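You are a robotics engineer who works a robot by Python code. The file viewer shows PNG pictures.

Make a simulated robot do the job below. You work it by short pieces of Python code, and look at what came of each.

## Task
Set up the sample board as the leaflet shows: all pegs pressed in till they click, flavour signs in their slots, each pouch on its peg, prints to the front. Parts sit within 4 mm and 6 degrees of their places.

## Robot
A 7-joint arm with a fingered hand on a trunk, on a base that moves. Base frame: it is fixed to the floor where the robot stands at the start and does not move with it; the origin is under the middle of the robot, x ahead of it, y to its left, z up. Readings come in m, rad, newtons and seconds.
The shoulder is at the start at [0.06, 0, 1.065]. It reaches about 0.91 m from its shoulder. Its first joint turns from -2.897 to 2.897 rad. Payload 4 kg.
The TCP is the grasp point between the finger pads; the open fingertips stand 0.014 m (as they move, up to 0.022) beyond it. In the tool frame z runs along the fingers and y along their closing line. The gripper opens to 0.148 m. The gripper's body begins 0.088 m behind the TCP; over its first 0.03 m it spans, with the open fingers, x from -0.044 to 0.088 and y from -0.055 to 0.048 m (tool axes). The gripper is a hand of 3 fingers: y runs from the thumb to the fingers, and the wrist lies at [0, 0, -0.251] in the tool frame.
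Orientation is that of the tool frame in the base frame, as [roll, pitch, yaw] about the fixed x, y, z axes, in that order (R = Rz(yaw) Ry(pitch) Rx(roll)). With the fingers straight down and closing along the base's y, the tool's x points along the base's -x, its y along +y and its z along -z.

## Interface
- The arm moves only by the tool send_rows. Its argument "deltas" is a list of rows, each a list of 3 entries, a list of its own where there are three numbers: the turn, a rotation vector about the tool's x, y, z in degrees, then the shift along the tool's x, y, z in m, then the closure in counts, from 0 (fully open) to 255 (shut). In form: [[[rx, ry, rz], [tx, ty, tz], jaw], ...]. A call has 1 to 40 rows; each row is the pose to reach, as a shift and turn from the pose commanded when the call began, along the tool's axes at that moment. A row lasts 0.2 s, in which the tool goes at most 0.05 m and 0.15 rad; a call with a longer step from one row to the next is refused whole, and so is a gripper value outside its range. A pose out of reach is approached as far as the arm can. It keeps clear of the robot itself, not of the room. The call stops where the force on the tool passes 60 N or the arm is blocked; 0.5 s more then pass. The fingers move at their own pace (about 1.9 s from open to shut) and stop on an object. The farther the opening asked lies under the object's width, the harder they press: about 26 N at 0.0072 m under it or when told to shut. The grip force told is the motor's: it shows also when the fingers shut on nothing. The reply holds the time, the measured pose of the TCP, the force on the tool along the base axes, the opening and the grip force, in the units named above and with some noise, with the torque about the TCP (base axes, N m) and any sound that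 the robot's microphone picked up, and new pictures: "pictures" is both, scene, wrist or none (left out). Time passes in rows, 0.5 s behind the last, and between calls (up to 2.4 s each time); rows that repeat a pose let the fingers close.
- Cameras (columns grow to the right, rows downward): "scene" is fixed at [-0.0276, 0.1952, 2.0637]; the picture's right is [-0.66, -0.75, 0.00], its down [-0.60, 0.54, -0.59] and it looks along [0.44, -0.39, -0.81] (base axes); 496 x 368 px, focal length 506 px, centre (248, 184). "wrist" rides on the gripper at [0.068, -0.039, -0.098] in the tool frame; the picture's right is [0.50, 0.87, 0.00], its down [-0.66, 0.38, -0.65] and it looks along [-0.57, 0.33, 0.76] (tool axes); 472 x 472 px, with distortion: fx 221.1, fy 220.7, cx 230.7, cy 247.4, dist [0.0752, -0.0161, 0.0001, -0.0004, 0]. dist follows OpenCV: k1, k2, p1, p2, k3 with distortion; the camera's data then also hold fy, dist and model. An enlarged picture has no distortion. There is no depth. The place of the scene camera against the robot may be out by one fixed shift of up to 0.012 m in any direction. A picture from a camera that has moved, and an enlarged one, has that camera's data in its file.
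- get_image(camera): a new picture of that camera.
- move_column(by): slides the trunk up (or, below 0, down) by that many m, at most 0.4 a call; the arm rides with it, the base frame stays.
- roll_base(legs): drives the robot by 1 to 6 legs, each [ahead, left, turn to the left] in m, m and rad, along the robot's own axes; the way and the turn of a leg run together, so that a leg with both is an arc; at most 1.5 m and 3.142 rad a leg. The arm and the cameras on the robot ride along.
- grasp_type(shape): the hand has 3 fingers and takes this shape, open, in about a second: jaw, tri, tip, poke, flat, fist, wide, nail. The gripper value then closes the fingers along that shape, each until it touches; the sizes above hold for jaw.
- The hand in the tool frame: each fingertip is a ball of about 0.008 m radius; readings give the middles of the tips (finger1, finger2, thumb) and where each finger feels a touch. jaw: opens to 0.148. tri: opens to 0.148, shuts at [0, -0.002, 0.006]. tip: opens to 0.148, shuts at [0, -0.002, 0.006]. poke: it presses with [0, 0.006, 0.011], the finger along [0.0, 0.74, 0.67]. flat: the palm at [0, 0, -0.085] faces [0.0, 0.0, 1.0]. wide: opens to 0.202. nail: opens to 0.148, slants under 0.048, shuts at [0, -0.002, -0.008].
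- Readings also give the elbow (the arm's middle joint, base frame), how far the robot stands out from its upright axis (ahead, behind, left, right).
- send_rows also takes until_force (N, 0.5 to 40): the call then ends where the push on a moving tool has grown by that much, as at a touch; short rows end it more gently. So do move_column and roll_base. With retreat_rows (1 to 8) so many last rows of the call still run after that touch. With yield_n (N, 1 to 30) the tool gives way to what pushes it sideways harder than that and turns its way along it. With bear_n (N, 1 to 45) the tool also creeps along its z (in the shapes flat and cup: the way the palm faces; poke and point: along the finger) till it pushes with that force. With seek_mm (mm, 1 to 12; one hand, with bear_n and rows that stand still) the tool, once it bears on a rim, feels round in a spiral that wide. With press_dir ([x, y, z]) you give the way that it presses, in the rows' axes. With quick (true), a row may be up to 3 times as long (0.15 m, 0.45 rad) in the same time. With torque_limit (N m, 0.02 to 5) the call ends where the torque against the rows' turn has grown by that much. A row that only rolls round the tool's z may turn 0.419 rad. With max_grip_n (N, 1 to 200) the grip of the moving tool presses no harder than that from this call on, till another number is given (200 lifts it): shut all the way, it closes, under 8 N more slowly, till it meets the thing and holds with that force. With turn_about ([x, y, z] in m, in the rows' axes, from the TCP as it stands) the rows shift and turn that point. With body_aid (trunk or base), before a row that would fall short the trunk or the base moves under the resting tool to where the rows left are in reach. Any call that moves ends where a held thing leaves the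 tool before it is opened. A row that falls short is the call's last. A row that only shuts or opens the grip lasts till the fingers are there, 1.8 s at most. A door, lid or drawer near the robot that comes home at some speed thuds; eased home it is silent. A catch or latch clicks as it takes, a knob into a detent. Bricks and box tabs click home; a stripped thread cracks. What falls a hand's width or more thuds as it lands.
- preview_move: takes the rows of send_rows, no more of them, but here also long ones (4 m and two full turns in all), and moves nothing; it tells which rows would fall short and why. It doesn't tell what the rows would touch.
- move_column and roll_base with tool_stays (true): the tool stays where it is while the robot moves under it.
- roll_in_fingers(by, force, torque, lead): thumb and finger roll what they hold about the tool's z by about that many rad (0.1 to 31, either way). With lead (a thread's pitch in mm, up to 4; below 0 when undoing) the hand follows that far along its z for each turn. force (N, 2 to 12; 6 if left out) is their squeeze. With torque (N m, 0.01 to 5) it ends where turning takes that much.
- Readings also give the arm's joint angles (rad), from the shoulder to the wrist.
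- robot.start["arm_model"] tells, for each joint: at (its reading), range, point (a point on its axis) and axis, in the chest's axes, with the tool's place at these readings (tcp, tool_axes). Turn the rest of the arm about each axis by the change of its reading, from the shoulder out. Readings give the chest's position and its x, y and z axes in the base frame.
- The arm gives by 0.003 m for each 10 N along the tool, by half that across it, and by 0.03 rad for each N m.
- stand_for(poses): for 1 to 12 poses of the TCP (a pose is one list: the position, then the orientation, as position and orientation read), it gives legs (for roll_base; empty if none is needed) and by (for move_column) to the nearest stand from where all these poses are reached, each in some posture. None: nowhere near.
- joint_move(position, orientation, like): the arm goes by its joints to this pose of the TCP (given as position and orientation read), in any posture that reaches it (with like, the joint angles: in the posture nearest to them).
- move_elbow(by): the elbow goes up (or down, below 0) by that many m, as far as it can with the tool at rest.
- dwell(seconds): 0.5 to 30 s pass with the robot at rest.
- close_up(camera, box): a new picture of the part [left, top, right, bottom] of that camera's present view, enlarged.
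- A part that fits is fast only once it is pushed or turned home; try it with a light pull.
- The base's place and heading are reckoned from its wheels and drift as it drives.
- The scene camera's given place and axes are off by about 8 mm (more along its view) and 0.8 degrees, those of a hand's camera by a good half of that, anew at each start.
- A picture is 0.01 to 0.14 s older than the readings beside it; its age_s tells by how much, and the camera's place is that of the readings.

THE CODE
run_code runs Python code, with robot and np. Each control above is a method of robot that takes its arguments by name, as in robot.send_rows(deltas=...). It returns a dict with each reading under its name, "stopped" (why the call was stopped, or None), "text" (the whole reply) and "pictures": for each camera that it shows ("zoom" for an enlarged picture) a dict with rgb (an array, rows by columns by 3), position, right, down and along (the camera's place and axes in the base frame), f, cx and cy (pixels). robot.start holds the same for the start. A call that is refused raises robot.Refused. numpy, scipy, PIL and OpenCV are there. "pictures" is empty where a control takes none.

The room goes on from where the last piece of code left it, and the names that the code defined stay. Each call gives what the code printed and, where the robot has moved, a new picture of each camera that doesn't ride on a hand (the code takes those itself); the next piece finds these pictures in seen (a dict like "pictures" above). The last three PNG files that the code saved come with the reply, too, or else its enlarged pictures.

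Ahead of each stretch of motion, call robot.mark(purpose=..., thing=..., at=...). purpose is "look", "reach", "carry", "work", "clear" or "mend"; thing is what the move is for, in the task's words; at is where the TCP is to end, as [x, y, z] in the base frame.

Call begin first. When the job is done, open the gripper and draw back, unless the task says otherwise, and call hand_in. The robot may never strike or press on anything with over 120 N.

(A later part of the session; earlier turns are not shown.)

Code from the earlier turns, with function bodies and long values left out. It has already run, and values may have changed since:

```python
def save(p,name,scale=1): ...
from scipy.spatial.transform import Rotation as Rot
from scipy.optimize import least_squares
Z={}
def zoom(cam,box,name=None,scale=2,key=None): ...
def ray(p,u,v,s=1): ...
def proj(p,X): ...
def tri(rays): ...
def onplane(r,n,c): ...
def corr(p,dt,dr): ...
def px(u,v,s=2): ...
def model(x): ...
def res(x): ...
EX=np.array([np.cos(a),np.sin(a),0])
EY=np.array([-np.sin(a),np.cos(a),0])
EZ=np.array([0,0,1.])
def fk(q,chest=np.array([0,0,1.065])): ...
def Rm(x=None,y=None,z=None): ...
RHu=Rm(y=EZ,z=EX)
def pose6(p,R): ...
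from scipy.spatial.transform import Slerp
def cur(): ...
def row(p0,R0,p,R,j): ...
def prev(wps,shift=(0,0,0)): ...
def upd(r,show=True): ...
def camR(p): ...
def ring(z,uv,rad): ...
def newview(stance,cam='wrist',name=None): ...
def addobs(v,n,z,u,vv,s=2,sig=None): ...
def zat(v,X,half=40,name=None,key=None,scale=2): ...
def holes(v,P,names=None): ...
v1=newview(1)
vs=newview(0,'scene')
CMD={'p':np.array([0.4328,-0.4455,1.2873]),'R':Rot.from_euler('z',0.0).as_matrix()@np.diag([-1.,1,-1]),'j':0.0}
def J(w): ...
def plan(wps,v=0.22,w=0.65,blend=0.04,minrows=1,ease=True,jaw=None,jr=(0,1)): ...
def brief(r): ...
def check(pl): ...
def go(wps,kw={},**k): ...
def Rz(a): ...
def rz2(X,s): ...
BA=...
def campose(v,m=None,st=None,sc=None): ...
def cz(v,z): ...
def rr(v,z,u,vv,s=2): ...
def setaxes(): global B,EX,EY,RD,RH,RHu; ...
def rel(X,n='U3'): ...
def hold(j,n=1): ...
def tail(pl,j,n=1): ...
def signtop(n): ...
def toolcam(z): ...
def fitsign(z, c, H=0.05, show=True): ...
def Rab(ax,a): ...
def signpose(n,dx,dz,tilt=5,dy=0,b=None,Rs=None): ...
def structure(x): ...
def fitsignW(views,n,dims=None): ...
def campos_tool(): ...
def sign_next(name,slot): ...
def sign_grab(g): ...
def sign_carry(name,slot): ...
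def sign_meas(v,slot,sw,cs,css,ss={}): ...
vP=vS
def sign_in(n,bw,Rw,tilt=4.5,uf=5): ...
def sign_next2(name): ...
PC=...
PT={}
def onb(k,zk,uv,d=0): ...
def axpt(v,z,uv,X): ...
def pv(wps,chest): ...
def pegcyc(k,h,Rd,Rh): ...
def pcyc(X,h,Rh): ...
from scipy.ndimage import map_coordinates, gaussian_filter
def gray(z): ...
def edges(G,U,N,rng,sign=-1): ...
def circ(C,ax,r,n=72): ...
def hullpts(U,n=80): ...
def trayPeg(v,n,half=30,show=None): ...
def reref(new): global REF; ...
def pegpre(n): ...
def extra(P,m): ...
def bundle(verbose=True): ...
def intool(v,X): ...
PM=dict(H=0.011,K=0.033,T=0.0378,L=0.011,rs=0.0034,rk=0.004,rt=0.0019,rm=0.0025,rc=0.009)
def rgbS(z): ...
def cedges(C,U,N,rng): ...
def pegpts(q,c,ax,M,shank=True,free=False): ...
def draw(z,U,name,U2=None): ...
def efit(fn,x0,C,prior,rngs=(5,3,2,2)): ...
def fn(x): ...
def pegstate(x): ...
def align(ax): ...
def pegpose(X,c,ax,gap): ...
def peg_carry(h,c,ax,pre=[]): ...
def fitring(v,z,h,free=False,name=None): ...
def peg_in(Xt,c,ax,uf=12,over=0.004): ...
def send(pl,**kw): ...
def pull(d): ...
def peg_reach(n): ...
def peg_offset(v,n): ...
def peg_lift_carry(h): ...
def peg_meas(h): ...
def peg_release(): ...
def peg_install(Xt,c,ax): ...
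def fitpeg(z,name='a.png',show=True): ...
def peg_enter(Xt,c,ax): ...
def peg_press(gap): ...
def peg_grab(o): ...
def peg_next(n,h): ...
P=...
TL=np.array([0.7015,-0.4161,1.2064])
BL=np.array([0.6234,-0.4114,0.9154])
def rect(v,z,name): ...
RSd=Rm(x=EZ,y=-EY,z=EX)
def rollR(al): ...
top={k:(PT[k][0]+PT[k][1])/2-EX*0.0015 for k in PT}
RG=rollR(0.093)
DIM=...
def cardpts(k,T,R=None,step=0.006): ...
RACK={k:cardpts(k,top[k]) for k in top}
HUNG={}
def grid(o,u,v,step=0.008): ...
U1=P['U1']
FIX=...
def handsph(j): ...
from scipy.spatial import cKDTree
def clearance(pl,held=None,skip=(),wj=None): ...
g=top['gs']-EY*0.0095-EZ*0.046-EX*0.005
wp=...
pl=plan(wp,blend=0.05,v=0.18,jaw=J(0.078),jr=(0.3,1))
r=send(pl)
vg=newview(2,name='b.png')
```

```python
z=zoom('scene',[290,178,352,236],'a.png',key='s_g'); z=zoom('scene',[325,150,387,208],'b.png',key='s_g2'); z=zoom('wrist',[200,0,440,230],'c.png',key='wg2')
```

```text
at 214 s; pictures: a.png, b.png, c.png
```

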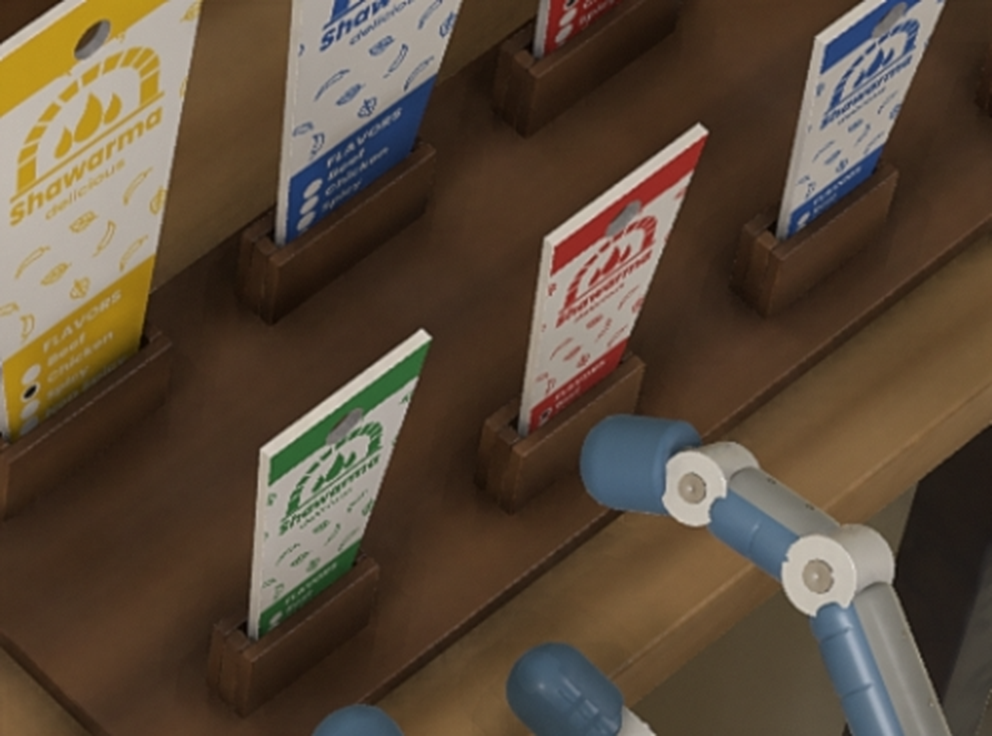

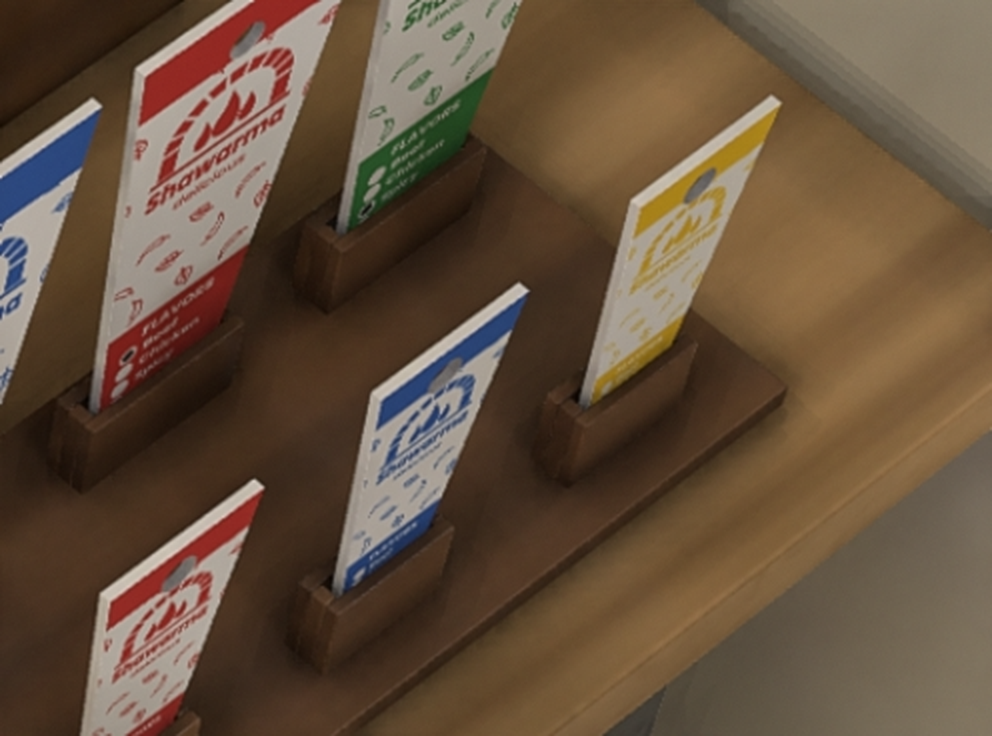

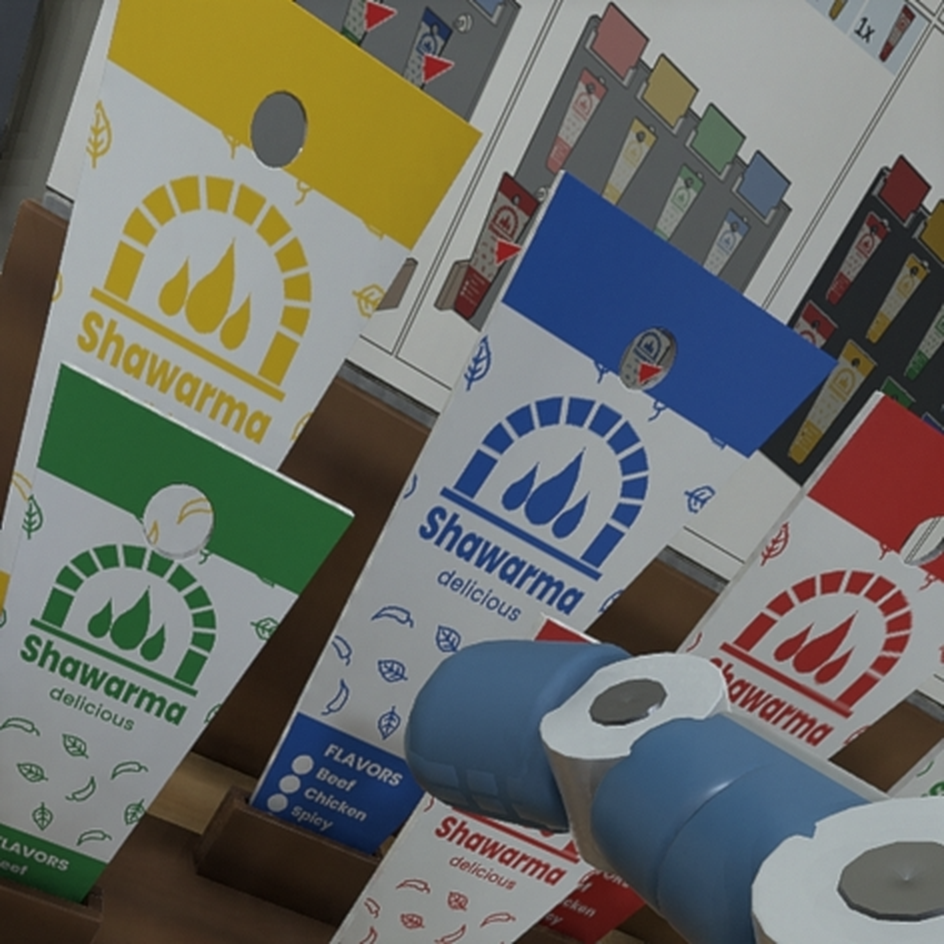

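```python
gw=dict(TL=(388,108),TR=(690,264),b1L=(364,214),b1R=(636,347),b2L=(281,565),b2R=(438,623)); gsn=dict(TL=(270,457),TR=(431,343),b1L=(269,486),b1R=(421,372),b2L=(260,613),b2R=(361,540))
G={}
for k in gw:
    X,e=tri([rr(vg,'wg',*gw[k]),rr(vs,'s_g',*gsn[k])]); G[k]=X; print(k,X,np.round((X-top['gs'])@B*1000,1),e)
for a,b in [('TL','TR'),('b1L','b1R'),('b2L','b2R')]: print(np.linalg.norm(G[a]-G[b]))
for n,a,b in [('holder TL',(238,611),(252,662)),('holder TR',(430,680),(378,566)),('holder BL',(207,709),(244,714)),('rack corner',(52,716),None)]:
    if b: X,e=tri([rr(vg,'wg',*a),rr(vs,'s_g',*b)]); print(n,X,np.round((X-top['gs'])@B*1000,1),e)
c0=EX@G['TL']; print('hole',np.round((onplane(rr(vg,'wg',508,270),EX,c0)-top['gs'])@B*1000,1), np.linalg.norm(onplane(rr(vg,'wg',471,268),EX,c0)-onplane(rr(vg,'wg',546,272),EX,c0)))
```

```text
TL [ 0.4482 -0.4218  0.9016] [-1.2 24.4  0.8] [0.2, 0.2]
TR [ 0.4453 -0.4692  0.902 ] [ -2.3 -23.    1.1] [0.2, 0.2]
b1L [ 0.4485 -0.4234  0.8882] [ -0.8  22.8 -12.6] [0.2, 0.2]
b1R [ 0.447  -0.4693  0.8882] [ -0.6 -23.1 -12.7] [0.3, 0.3]
b2L [ 0.4508 -0.4303  0.8261] [  1.7  16.  -74.7] [0.1, 0.1]
b2R [ 0.4492 -0.4618  0.8261] [  1.3 -15.5 -74.7] [0.4, 0.4]
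0.04743871212898323
0.045872782400494735
0.03149693662310659
holder TL [ 0.4471 -0.4253  0.8154] [ -2.2  20.8 -85.4] [0.1, 0.1]
holder TR [ 0.4459 -0.4651  0.815 ] [ -1.9 -19.  -85.9] [0.1, 0.1]
holder BL [ 0.4482 -0.4266  0.789 ] [  -1.    19.6 -111.8] [0.4, 0.4]
hole [ -1.2   0.7 -10.8] 0.011213715603940818
at 214 s; pictures: none, as the robot has not moved
```

```python
DIM['s'].update(w=0.048,t=0.11,hd=0.0116,rh=0.0055,b1=0.0136,b2=0.0755,H=0.113,d0=0.038,dmax=0.083)
def cardmodel(D):
    A=[];T=[];kind=[]
    h=lambda d:D['w']/2-D['t']*d
    def add(y,d,ty,td,k): A.append([0,y,-d]); T.append([0,ty,-td]); kind.append(k)
    for y in np.linspace(-0.9,0.9,20): add(y*h(0),0,1,0,0)
    for y in np.r_[np.linspace(-0.92,-0.35,8),np.linspace(0.35,0.92,8)]: add(y*h(D['b1']),D['b1'],1,0,0)
    for y in np.linspace(-0.88,0.88,18): add(y*h(D['b2']),D['b2'],1,0,0)
    for s in(1,-1):
        for d in np.r_[np.linspace(0.12,0.88,7)*D['b1'],np.linspace(D['b2']+0.0015,D['dmax'],5)]: add(s*h(d),d,-s*D['t'],1,0)
        for d in np.linspace(D['b1']+0.003,D['b2']-0.003,18): add(s*h(d),d,-s*D['t'],1,1)
    for a in np.radians(np.linspace(-95,95,20)): add(D['rh']*np.sin(a),D['hd']-D['rh']*np.cos(a),np.cos(a),np.sin(a),0)
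    return np.array(A),np.array(T),np.array(kind)
def chroma(z):
    I=np.asarray(z['rgb']).astype(float); return [gaussian_filter(I.max(2)-I.min(2),0.7)]+[gaussian_filter(I[...,0]-I[...,1],0.7)*0.5,gaussian_filter(I[...,2]-I[...,1],0.7)*0.5]
def fitcard(k,views,T0,R0,free=False,name='a.png',coarse=0,rngs=(6,4,3,2,2),prior=None):
    D0=DIM[k[1]]; keys=['t','hd','rh','b1','b2']
    def pts(x,q):
        D=dict(D0)
        if free: D.update(zip(keys,x[6:]))
        A,Tn,kind=cardmodel(D); R=R0@Rot.from_rotvec(x[3:6]).as_matrix(); X=T0+x[:3]+A@R.T
        U=proj(q,X); t=proj(q,X+Tn@R.T*1e-4)-U; N=np.c_[t[:,1],-t[:,0]]; return U,N/np.linalg.norm(N,axis=1)[:,None],kind
    x=np.r_[np.zeros(6),[D0[a] for a in keys] if free else []]; IM=[(chroma(z),rgbS(z)) for q,z in views]
    if coarse:
        q,z=views[0]; U,N,kind=pts(x,q); Dd=np.mgrid[-coarse:coarse+1:2,-coarse:coarse+1:2].reshape(2,-1).T; m=kind==0
        gy,gx=np.gradient(gaussian_filter(IM[0][0][0],1.5)); Q=U[m][None]+Dd[:,None]; co=[Q[...,1]-.5,Q[...,0]-.5]
        sc=np.abs(map_coordinates(gx,co,order=1)*N[m,0]+map_coordinates(gy,co,order=1)*N[m,1]).clip(0,10).sum(1); d=Dd[sc.argmax()]
        c=T0-R0[:,2]*0.02; o,dr=ray(q,*(proj(q,c)+d)); x[:3]=o+dr*np.linalg.norm(c-o)-c
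    for rng in rngs:
        M=[]
        for (q,z),(Cc,Cr) in zip(views,IM):
            U,N,kind=pts(x,q); o0,s0,_=cedges(Cc,U,N,rng); o1,s1,_=cedges(Cr,U,N,rng); off=np.where(kind==0,o0,o1); st=np.where(kind==0,s0/12,s1/20)
            Hh,Ww=z['rgb'].shape[:2]; ins=(U[:,0]>3)&(U[:,0]<Ww-3)&(U[:,1]>3)&(U[:,1]<Hh-3); M.append((U+N*off[:,None],N,np.clip(st,0,1)*ins))
        f=lambda y:np.concatenate([w*((pts(y,q)[0]-E)*N).sum(1)/0.4 for (q,z),(E,N,w) in zip(views,M)]+[y[3:6]/0.06,y[:3]/0.01]+([prior(T0+y[:3],R0@Rot.from_rotvec(y[3:6]).as_matrix())] if prior else []))
        s=least_squares(f,x,loss='cauchy',f_scale=1.5,x_scale=1e-3); x=s.x
    if name: draw(views[0][1],pts(x,views[0][0])[0],name,M[0][0][M[0][2]>0.5])
    if free: print(dict(zip(keys,np.round(x[6:],5)))); D0.update(zip(keys,x[6:]))
    return T0+x[:3],R0@Rot.from_rotvec(x[3:6]).as_matrix(),round(float(np.median(np.abs(s.fun))),2)
T0=(G['TL']+G['TR'])/2; R0=Rab(EY,-0.04)@B
T,Rk,res_=fitcard('gs',[(cz(vg,Z['wg']),Z['wg']),(cz(vs,Z['s_g']),Z['s_g'])],T0,R0,free=True); print(T,np.degrees(Rot.from_matrix(B.T@Rk).as_rotvec()),res_)
T2,Rk2,res_=fitcard('gs',[(cz(vg,Z['wg']),Z['wg'])],top['gs'],B,coarse=20,name='b.png'); print(T2,np.degrees(Rot.from_matrix(B.T@Rk2).as_rotvec()),res_)
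```

```text
{'t': np.float64(0.10648), 'hd': np.float64(0.0118), 'rh': np.float64(0.00553), 'b1': np.float64(0.0135), 'b2': np.float64(0.07547)}
[ 0.447  -0.4457  0.9016] [-0.032  -2.2375 -0.0002] 0.42
[ 0.447  -0.4457  0.9016] [-0.0241 -2.2517 -0.1591] 0.33
at 214 s; pictures: a.png, b.png
```

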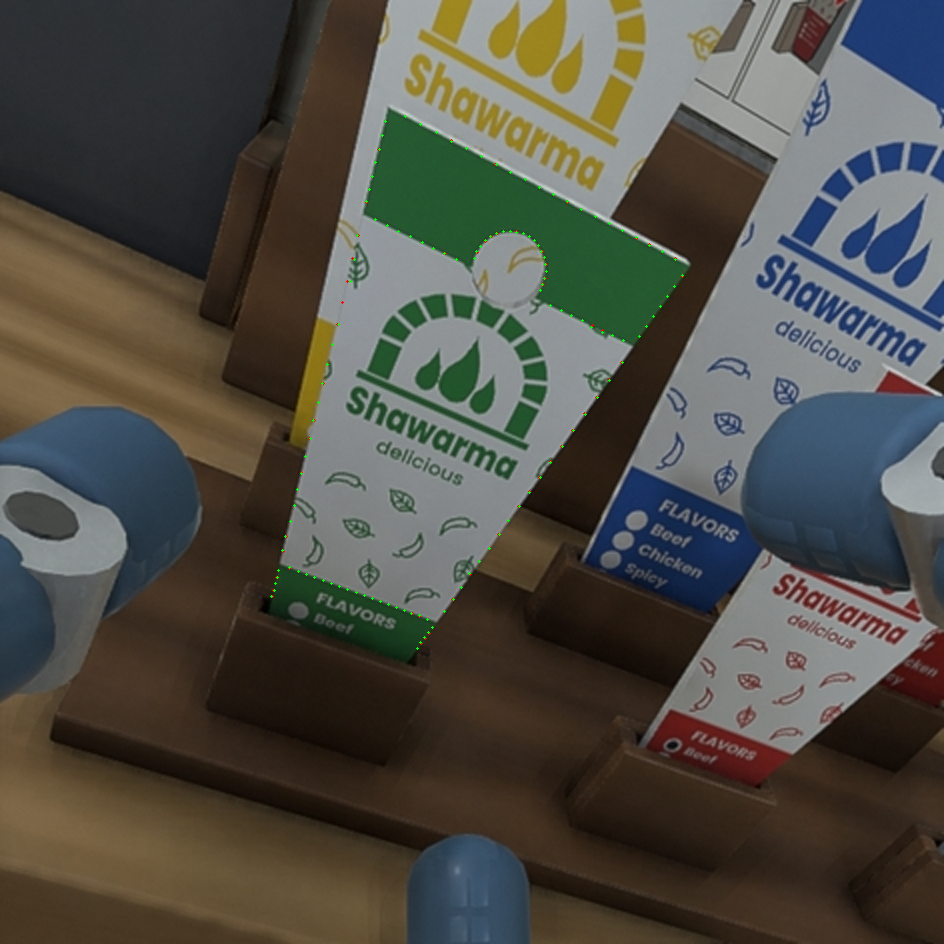

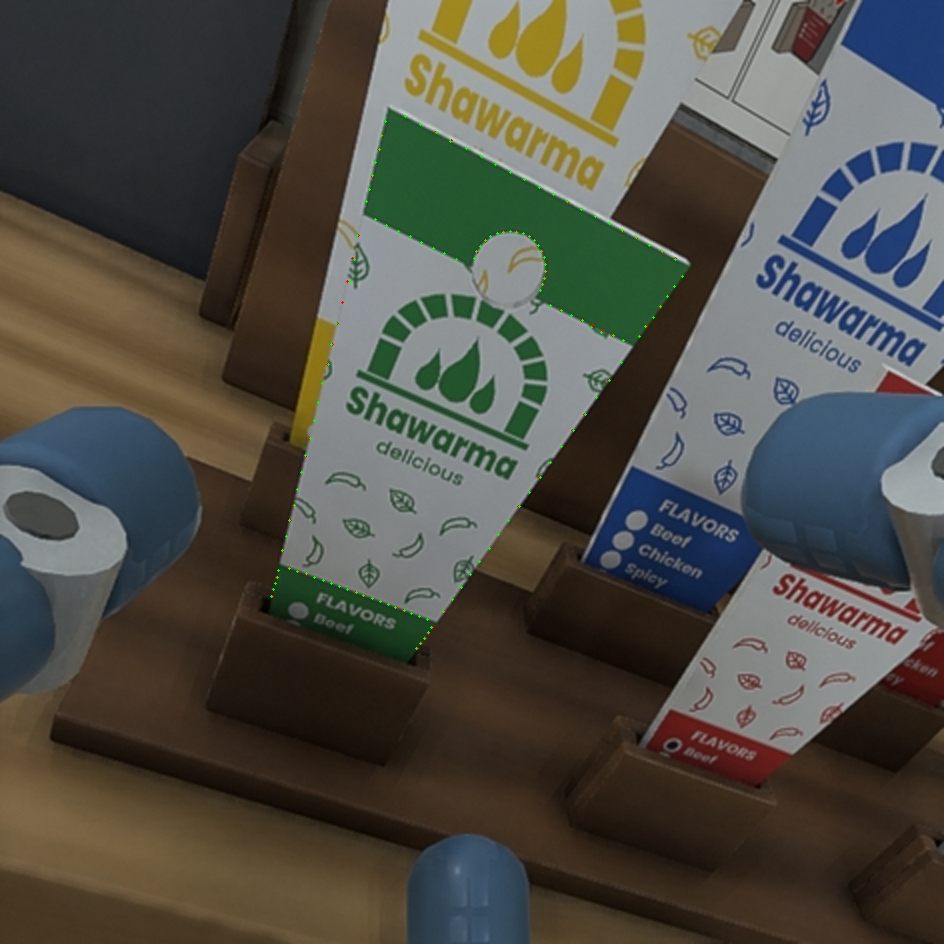

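```python
FIX['holders']=np.concatenate([grid(np.array([0.4468 if k[1]=='s' else 0.5185,top[k][1],0.815])+EX*(0.038*(top[k][1]+0.446))+EY*(0.02 if k[1]=='s' else 0.027),-EY*(0.04 if k[1]=='s' else 0.054),EX*0.013,0.002) for k in top])
FIX['rackbase']=grid(np.array([0.433,-0.40,0.788]),-EY*0.35,EX*0.115,0.005)
ZC=0.0057
def cardgrasp(k,T,Rk):
    D=DIM[k[1]]; al=np.arctan(D['t']); n,u,w=Rk.T; h=D['w']/2-D['t']*D['d0']
    x=w*np.cos(al)-u*np.sin(al); R=Rm(x=x,z=n); y=R[:,1]
    rc=(h*np.cos(al)*(1+1/np.cos(2*al))+0.008+0.008/np.cos(2*al))/1.5
    return T-w*D['d0']+n*(0.0015-ZC)+y*(h*np.cos(al)-(rc/2-0.008)),R,rc
def card_in_tool(k,T,Rk,v,z,**kw):
    q=cz(v,z); t=toolcam(z); Rr=camR(t)@camR(q).T
    return fitcard(k,[(t,z)],t['position']+Rr@(T-q['position']),Rr@Rk,**kw)
def toworld(Tt,Rt):
    Rm_=Rot.from_matrix([cur()[1],campos_tool()[1]]).mean().as_matrix(); return CMD['p']+Rm_@Tt, CMD['R']@Rt
Tt,Rt,res_=card_in_tool('gs',T,Rk,vg,Z['wg'],name=None); Tw,Rw=toworld(Tt,Rt); print(Tw,res_)
gp,gR,rc=cardgrasp('gs',Tw,Rw); wo=2*(rc+0.006)-0.016; print(gp,rc,wo)
go_=gp+gR[:,1]*0.0012
pl=plan([(go_-gR[:,2]*0.025,gR),(go_,gR)],v=0.05,blend=0.008,jaw=J(wo),jr=(0,0.4)); print(check(pl),clearance(pl))
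```

```text
[ 0.447  -0.4463  0.9022] 0.33
[ 0.4437 -0.4551  0.8631] 0.03754783738047585 0.0710956747609517
True {'table': 11.4, 'holders': 0.7, 'rackbase': 9.1, 'rack gs': 1.0, 'rack rs': 14.4}
at 214 s; pictures: scene
```

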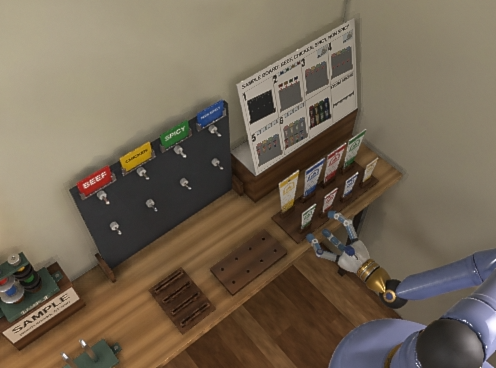

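```python
DIM['s']['d0']=0.037
gp,gR,rc=cardgrasp('gs',Tw,Rw); go_=gp+gR[:,1]*0.0012
pl=plan([(go_-gR[:,2]*0.025,gR),(go_,gR)],v=0.025,ease=False,blend=0.008,jaw=J(wo),jr=(0,0.4))
r=send(pl,until_force=3); print(r['fingertips'])
v=newview(2); z=zoom('wrist',[120,70,350,320],key='wc'); Tt,Rt,res_=card_in_tool('gs',T,Rk,v,z,coarse=12); print(Tt,res_)
def graspdelta(k,Tt,Rt):
    p,R,rc=cardgrasp(k,Tt,Rt); print('grasp in tool',np.round(p*1000,1),np.round(np.degrees(Rot.from_matrix(R).as_rotvec()),1)); return p,R
p,R=graspdelta('gs',Tt,Rt)
zoom('scene',[290,178,352,236],'b.png')
```

```text
t216.5 p[ 0.4427 -0.4554  0.8635] dp[-0.9  0.9 -0.4] dR[ 6. -3. -5.] F[-0.5, 0.0, 0.0] T[0.0, 0.0, 0.01] w0.0708 ff0.1 q[ 1.56  1.75  0.7   2.02 -1.2  -1.02  0.93] {} 
[[0.0382, 0.0221, 0.0062], [-0.0378, 0.0227, 0.0062], [0.0005, -0.0433, 0.0062]]
[ 0.0368 -0.0146  0.0044] 0.32
grasp in tool [ 0.1 -1.4  0.3] [ 0.2  0.1 -0.3]
at 217 s; pictures: scene, a.png, b.png
```

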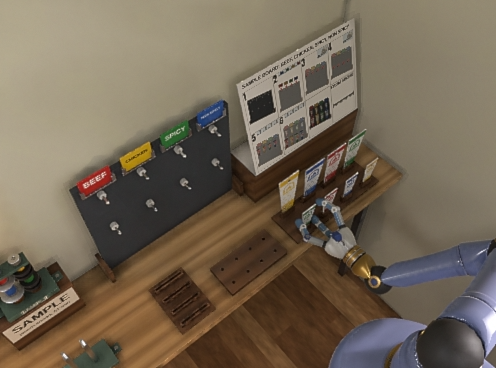

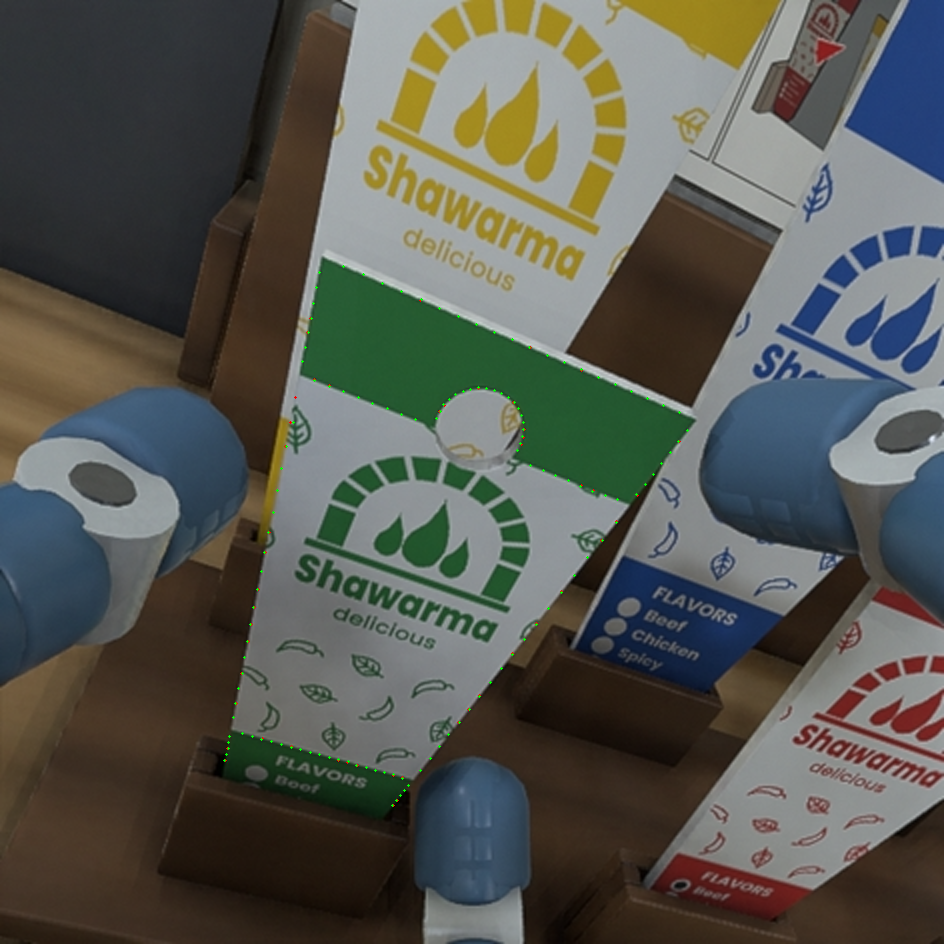

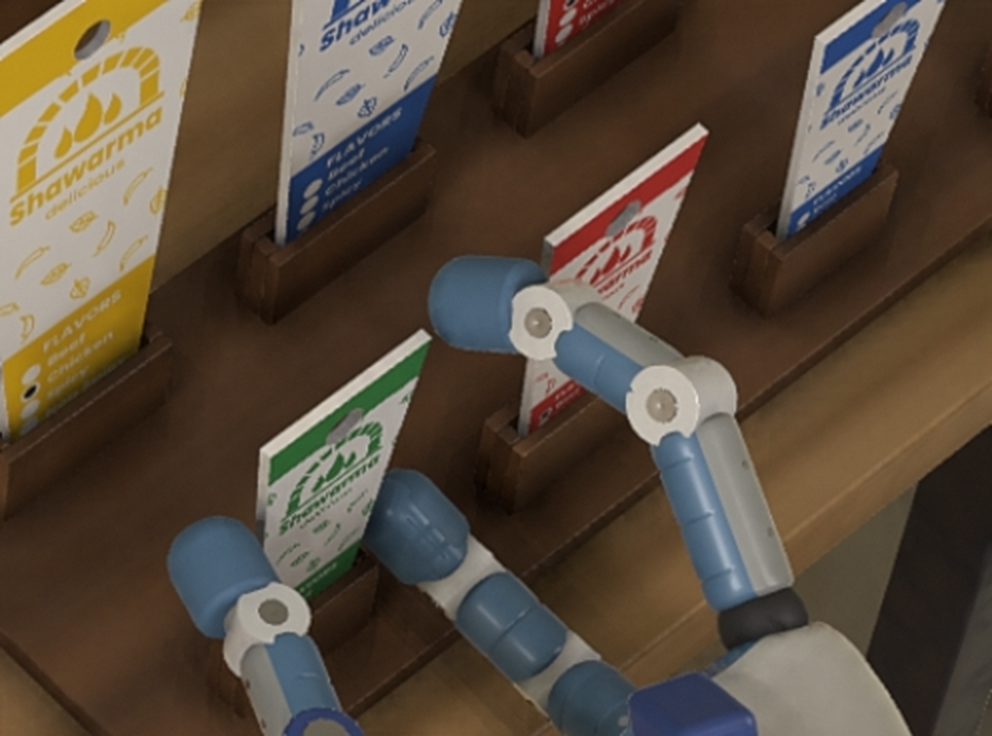

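```python
def card_close(p,R,rc,f=5):
    g=CMD['p']+CMD['R']@(p+np.array([0,0.0003,0])); Rg=CMD['R']@R
    r=send([(g,Rg,J(2*(rc+0.003)-0.016)),(g,Rg,255),(g,Rg,255)],max_grip_n=f); print(r['fingertips']); return r
r=card_close(p,np.eye(3),rc)
z=zoom('wrist',[120,70,350,320],key='wc')
def card_hand(k,Tt,Rt,z,**kw):
    Tt,Rt,res_=fitcard(k,[(toolcam(z),z)],Tt,Rt,coarse=20,**kw); print('top',np.round(Tt*1000,1),res_); graspdelta(k,Tt,Rt); return Tt,Rt
Tt,Rt=card_hand('gs',Tt,Rt,z); zoom('scene',[290,178,352,236],'b.png')
```

```text
t218.0 p[ 0.4438 -0.4558  0.8628] dp[-0.1 -0.5 -1.3] dR[ 6. -2. -4.] F[-0.3, 0.7, -0.4] T[0.01, -0.02, 0.0] w0.0519 ff4.5 q[ 1.56  1.76  0.7   2.02 -1.2  -1.02  0.93] {'mean force': [-0.01, -0.04, 0.12], 'touch': [[0.0261, 0.0114, 0.0062], [-0.0281, 0.0105, 0.0066], [0.001, -0.0309, 0.0066]]} 
[[0.0251, 0.0157, 0.0057], [-0.0279, 0.016, 0.0062], [-0.0003, -0.0362, 0.0059]]
top [ 37.6 -13.5   3.4] 0.32
grasp in tool [ 1.   0.  -0.5] [ 0.1  0.4 -0.8]
at 218 s; pictures: scene, a.png, b.png
```

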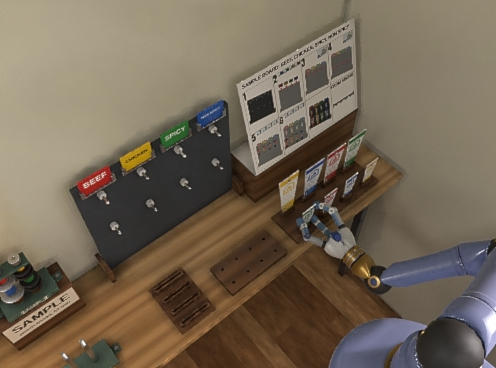

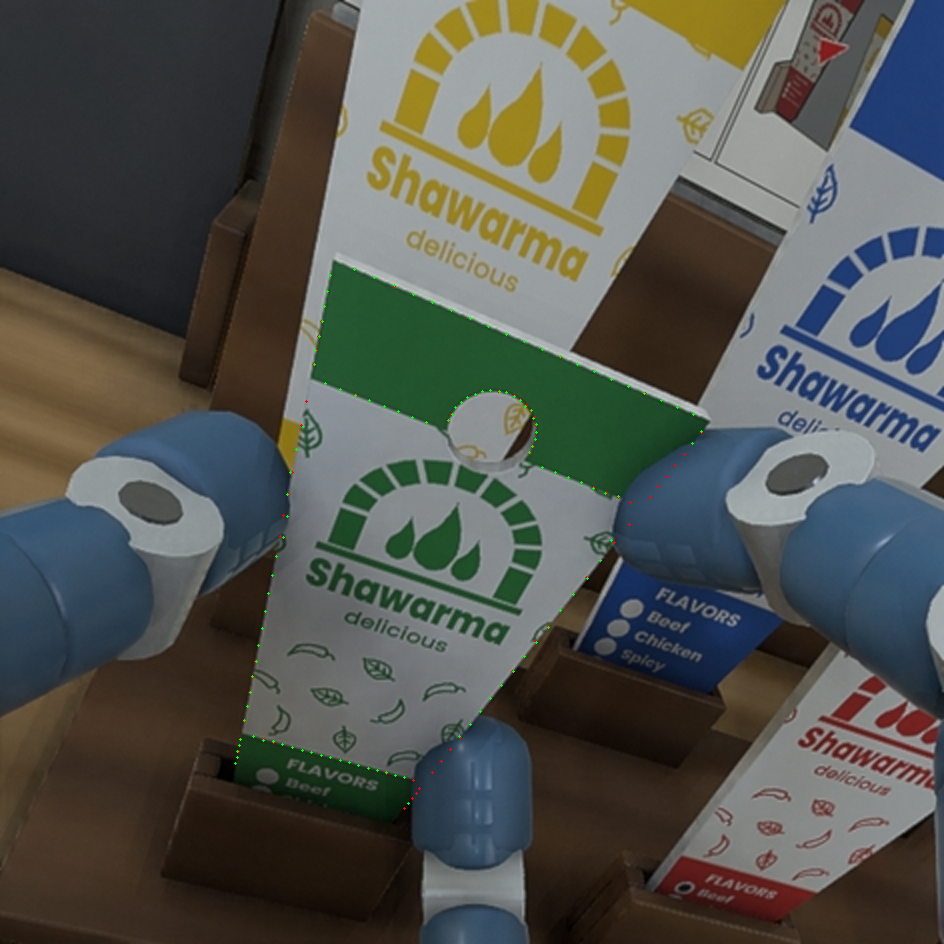

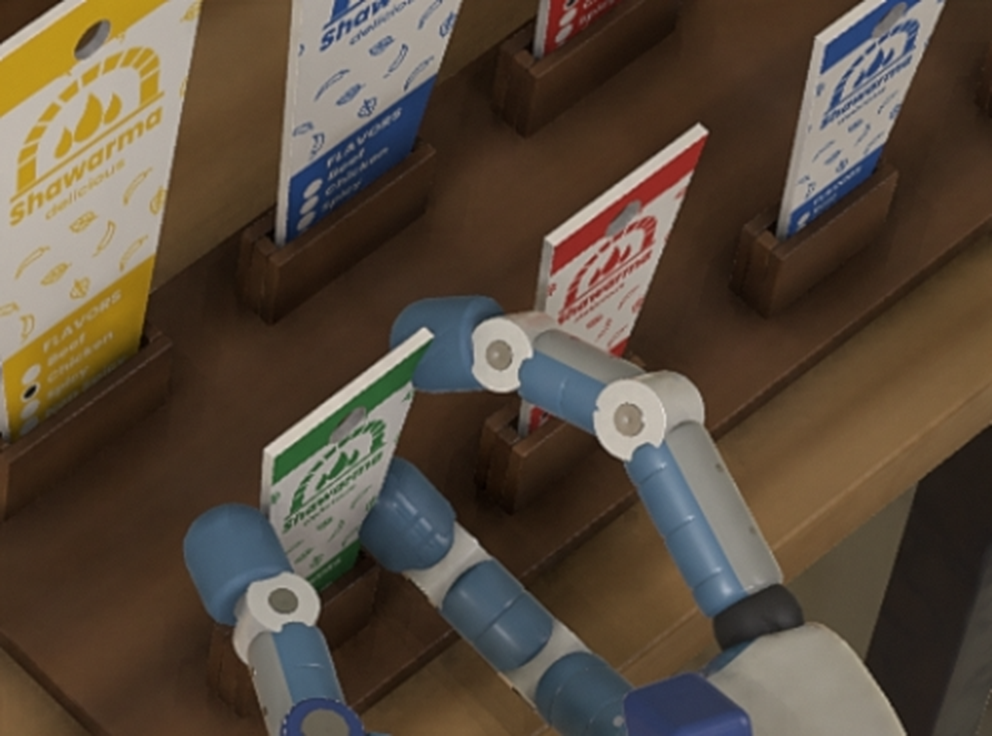

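```python
robot.mark(purpose='carry',thing='small spicy pouch',at=list(map(float,P['U3']-EX*0.028-EZ*0.028-EY*0.011)))
upv=CMD['R']@Rt[:,2]; g=CMD['p'].copy()
r=send([(g+upv*d,CMD['R'].copy(),255) for d in (0.003,0.01,0.02,0.031,0.04)]); print(r['fingertips'])
z=zoom('wrist',[120,70,350,320],key='wc'); Tt,Rt=card_hand('gs',Tt,Rt,z)
```

```text
t219.5 p[ 0.4424 -0.4543  0.9026] dp[-0.1  0.5 -1.3] dR[ 6. -2. -1.] F[0.0, 0.0, -0.6] T[-0.02, 0.01, 0.01] w0.0490 ff4.9 q[ 1.58  1.67  0.75  2.13 -1.11 -1.01  0.88] {'touch': [[0.0228, 0.0111, 0.0049], [-0.0221, 0.0111, 0.0057], [0.0018, -0.0301, 0.0057]]} 
[[0.023, 0.0155, 0.0051], [-0.0223, 0.0143, 0.0058], [-0.0001, -0.0346, 0.0057]]
top [ 38.3 -13.    2.2] 0.41
grasp in tool [ 1.5  0.1 -1.2] [-0.6  1.5 -0.2]
at 219 s; pictures: scene, a.png
```

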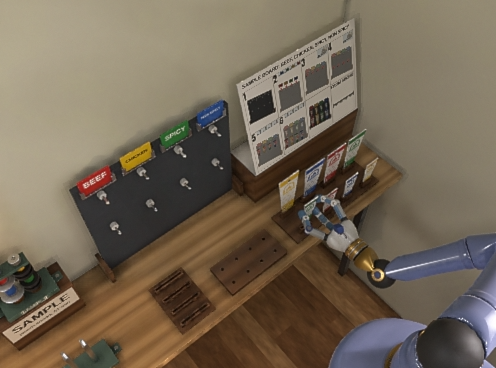

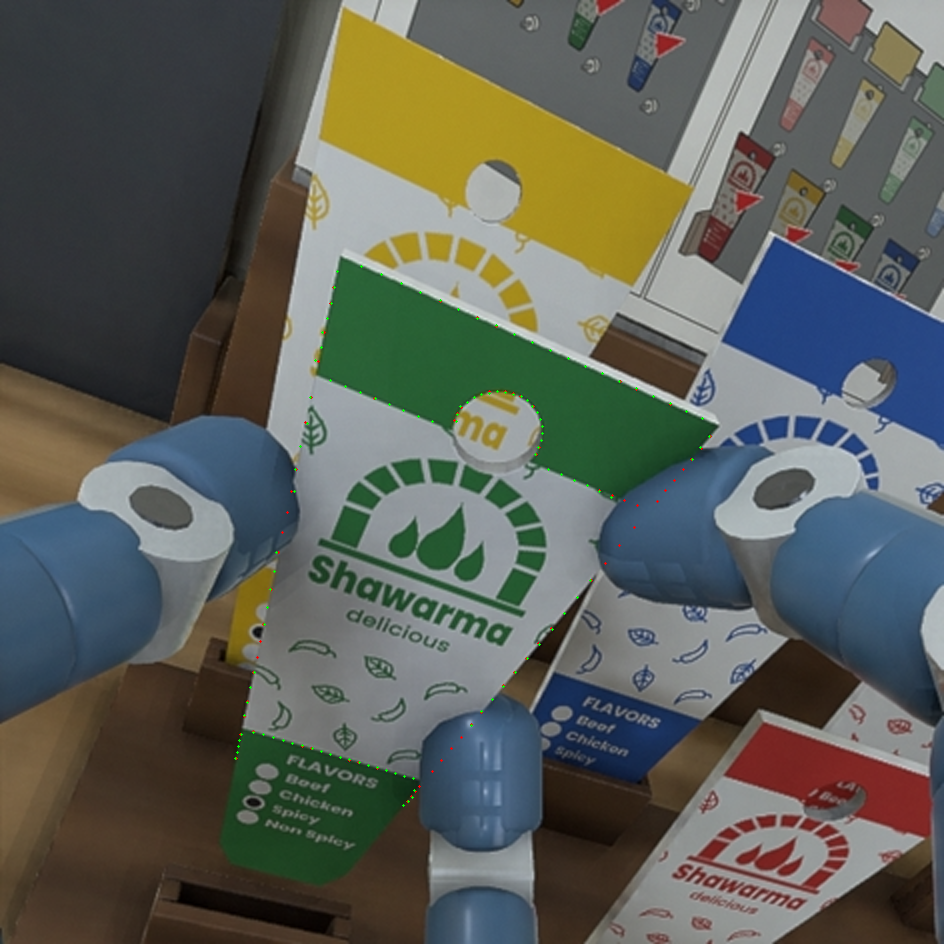

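```python
def hangpose(k,X,Tt,Rt,dx,dz,dy=0):
    D=DIM[k[1]]; hole=Tt+Rt@np.array([0.0015,0,-D['hd']]); R=B@Rt.T
    return X-EX*dx+EZ*dz+EY*dy-R@hole,R
def heldpts(k,Tt,Rt): return cardpts(k,Tt+Rt[:,0]*0.0015,Rt,0.01)
RACK.pop('gs',None)
pL,RL=hangpose('gs',P['U3'],Tt,Rt,0.055,-0.026)
pl=plan([(np.array([0.45,-0.43,0.955]),RL),(np.array([0.49,-0.32,1.01]),RL),(pL-EX*0.04,RL),(pL,RL)],v=0.17,blend=0.05)
print(len(pl),check(pl),clearance(pl,heldpts('gs',Tt,Rt),wj=J(0.055)))
```

```text
14 True {'pegs': 18.0, 'holders': 16.7}
at 219 s; pictures: scene
```

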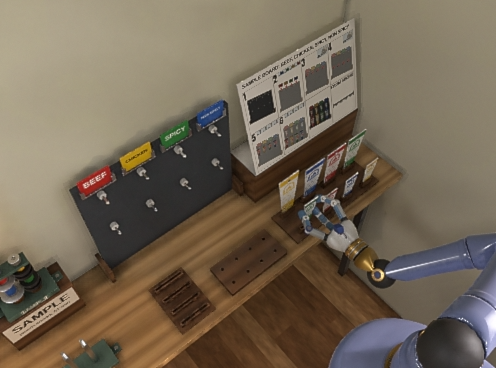

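```python
r=send(pl); print(r['fingertips'])
v=newview(2,name='c.png'); z=zoom('wrist',[120,70,350,320],key='wc'); Tt,Rt=card_hand('gs',Tt,Rt,z)
def fitboardpeg(v,h,name='b.png'):
    X0=BA['P'][h]; z=zat(v,X0-EX*0.02,45); q=cz(v,z); C=rgbS(z); M=dict(PM)
    def fn(x):
        c=X0+B@x[:3]; ax=-EX+EY*x[3]+EZ*x[4]; ax/=np.linalg.norm(ax)
        Q,N=hullpts(proj(q,np.r_[circ(c+ax*0.0001,ax,0.009),circ(c+ax*0.011,ax,0.009)]),60)
        U,N2,lab=pegpts(q,c,ax,M,False); m=lab>=3
        return np.r_[Q,U[m]],np.r_[N,N2[m]],None
    U,N,_=fn(np.zeros(5)); G=gray(z); D=np.mgrid[-36:37:1.5,-36:37:1.5].reshape(2,-1).T; f=lambda Q:map_coordinates(G,[Q[...,1]-.5,Q[...,0]-.5],order=1)
    sc=(f(U[None,:60]+D[:,None]-2*N[:60])-f(U[None,:60]+D[:,None]+2*N[:60])).clip(-30,30).sum(1); d=D[sc.argmax()]
    X=onplane(ray(q,*(proj(q,X0)+d)),EX,EX@X0)
    x,s,E,_=efit(fn,np.r_[(X-X0)@B,0,0],C,lambda y:np.r_[y[0]/0.0008,y[3:]/0.01],rngs=(4,3,2,2)); draw(z,fn(x)[0],name,E)
    X=X0+B@x[:3]; Xt=intool(v,X); print('peg',h,np.round(x*1000,1),'res',round(float(np.median(np.abs(s.fun))),2),'in tool',np.round(Xt*1000,1)); return Xt
Xt=fitboardpeg(v,'U3')
```

```text
t222.7 p[ 0.6576 -0.2295  1.0454] dp[ 0.7  1.1 -0.8] dR[-2. -5. -2.] F[-0.3, -0.3, 0.1] T[0.02, -0.03, 0.02] w0.0485 ff5.1 q[ 0.78  1.56  1.26  1.86 -0.2  -1.14  0.43] {'touch': [[0.022, 0.0105, 0.0046], [-0.0221, 0.0114, 0.0049], [0.0006, -0.0298, 0.0048]]} 
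[[0.0218, 0.0144, 0.0054], [-0.0216, 0.0151, 0.0052], [-0.0001, -0.0346, 0.0057]]
top [ 38.7 -12.8   2.1] 0.37
grasp in tool [ 1.8 -0.  -1.2] [-0.8  1.6  0.3]
peg U3 [  0.2   0.2  -0.1  -2.7 -24.6] res 0.72 in tool [ 53.6 -12.8  58.7]
at 223 s; pictures: scene, c.png, a.png, b.png
```

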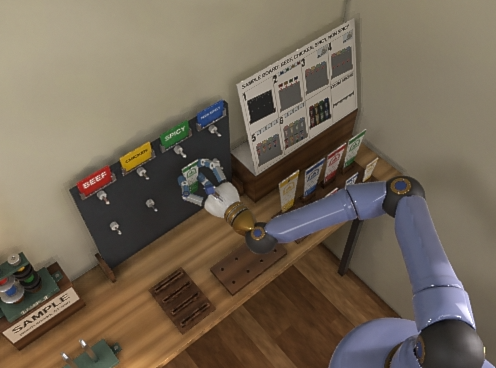

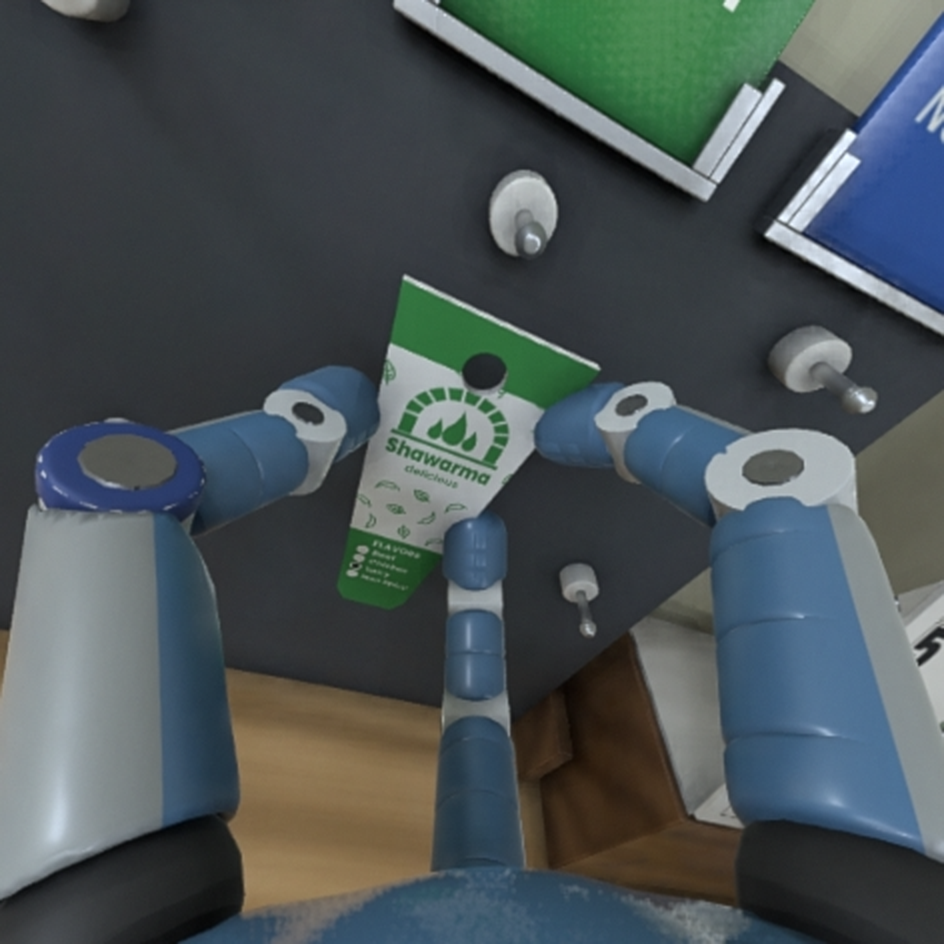

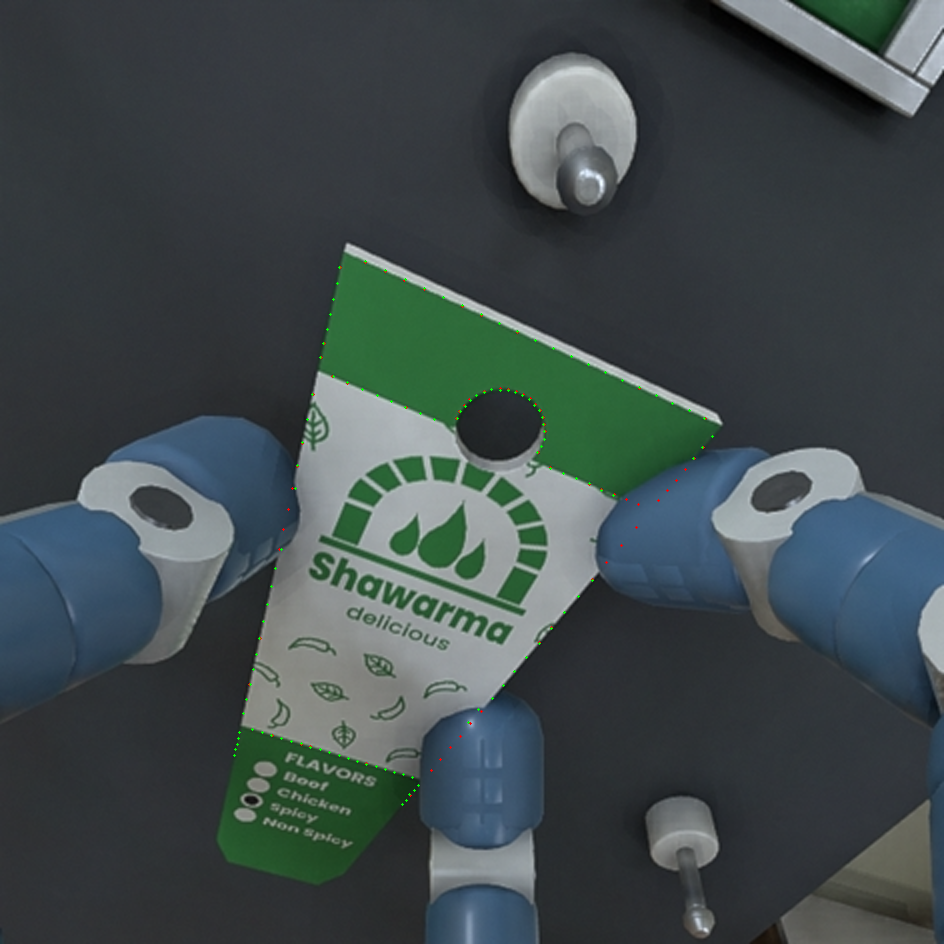

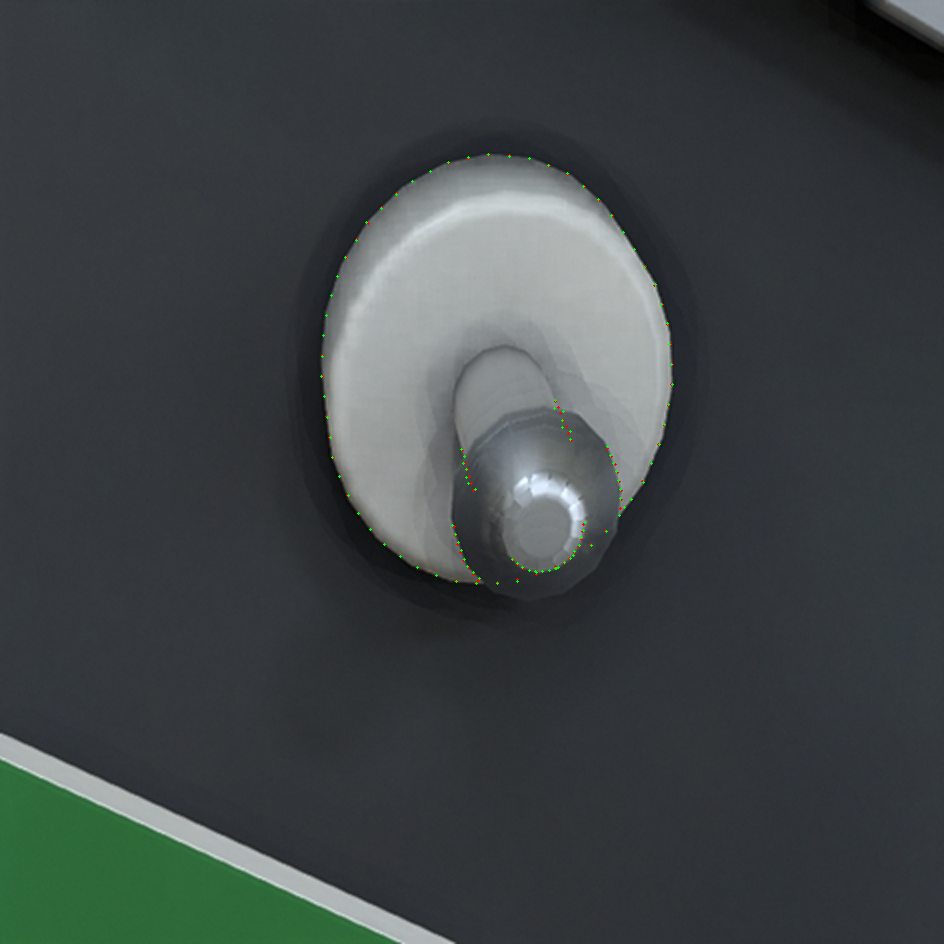

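```python
def fitboardpeg(v,h,name='b.png'):
    X0=BA['P'][h]; z=zat(v,X0-EX*0.02,45); q=cz(v,z); C=rgbS(z); M=dict(PM)
    def fn(x):
        c=X0+B@x[:3]; ax=-EX+EY*x[3]+EZ*x[4]; ax/=np.linalg.norm(ax)
        Q,N=hullpts(proj(q,np.r_[circ(c+ax*0.0001,ax,0.009),circ(c+ax*0.011,ax,0.009)]),60)
        U,N2,lab=pegpts(q,c,ax,M,False); m=(lab==3)|(lab==4)
        return np.r_[Q,U[m]],np.r_[N,N2[m]],None
    U,N,_=fn(np.r_[0,0,0,0,-0.015]); G=gray(z); D=np.mgrid[-36:37:1.5,-36:37:1.5].reshape(2,-1).T; f=lambda Q:map_coordinates(G,[Q[...,1]-.5,Q[...,0]-.5],order=1)
    sc=(f(U[None,:60]+D[:,None]-2*N[:60])-f(U[None,:60]+D[:,None]+2*N[:60])).clip(-30,30).sum(1); d=D[sc.argmax()]
    X=onplane(ray(q,*(proj(q,X0)+d)),EX,EX@X0); best=None
    for a in (-0.02,0,0.02):
        for b in (-0.04,-0.02,0,0.02):
            x,s,E,_=efit(fn,np.r_[(X-X0)@B,a,b],C,lambda y:np.r_[y[0]/0.0008,y[3:]/0.02],rngs=(4,3,2))
            U,N,_=fn(x); off,st,_=cedges(C,U,N,1.0); sc=st.clip(0,10).sum()-2*s.cost
            if best is None or sc>best[0]: best=(sc,x,s,E)
    _,x,s,E=best; draw(z,fn(x)[0],name,E)
    X=X0+B@x[:3]; Xt=intool(v,X); print('peg',h,np.round(x*1000,1),'res',round(float(np.median(np.abs(s.fun))),2),'in tool',np.round(Xt*1000,1)); return Xt,x[3:]
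Xt,sl=fitboardpeg(v,'U3')
DX=0.0223
def card_hang(k,Xt,sl,Tt,Rt):
    Rm_=Rot.from_matrix([cur()[1],campos_tool()[1]]).mean().as_matrix(); Xw=CMD['p']+Rm_@Xt
    w=[hangpose(k,Xw,Tt,Rt,dx,dz+sl[1]*s,sl[0]*s) for dx,dz,s in [(0.047,0,0.033),(0.028,0,0.033),(DX,-0.0005,DX),(DX,-0.0028,DX)]]
    robot.mark(purpose='carry',thing='pouch',at=list(map(float,w[-1][0])))
    pl=plan(w,v=0.024,blend=0.003,ease=False); assert check(pl)
    r=send(pl,until_force=2.5); print(r['fingertips'],'left',np.round((w[-1][0]-CMD['p'])@B*1000,1)); return r
r=card_hang('gs',Xt,sl,Tt,Rt)
v=newview(2); z=zoom('wrist',[120,70,350,320],key='wc'); Tt,Rt=card_hand('gs',Tt,Rt,z); zoom('wrist',[205,135,285,215],'b.png')
u=proj(vs['pic'],P['U3']-EZ*0.02); zoom('scene',[u[0]-30,u[1]-30,u[0]+30,u[1]+30],'c.png')
```

```text
peg U3 [  0.1   0.2  -0.   -2.5 -25.1] res 0.57 in tool [ 53.6 -12.8  58.7]
t225.4 p[ 0.6884 -0.234   1.0699] dp[-1.4 -1.5  1.6] dR[ 3. -2. -2.] F[0.3, 0.8, 0.0] T[0.0, 0.01, 0.01] w0.0485 ff4.8 q[ 0.74  1.52  1.3   1.76 -0.13 -1.04  0.41] {'touch': [[0.0224, 0.0109, 0.0053], [-0.0219, 0.0113, 0.0051], [0.001, -0.0297, 0.006]]} 
[[0.0218, 0.0144, 0.0054], [-0.0216, 0.0151, 0.0052], [-0.0001, -0.0346, 0.0057]] left [ 0.   0.3 -0.4]
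top [ 38.7 -12.8   2.1] 0.97
grasp in tool [ 1.8 -0.  -1.2] [-0.8  1.6  0.3]
at 225 s; pictures: scene, a.png, b.png, c.png
```

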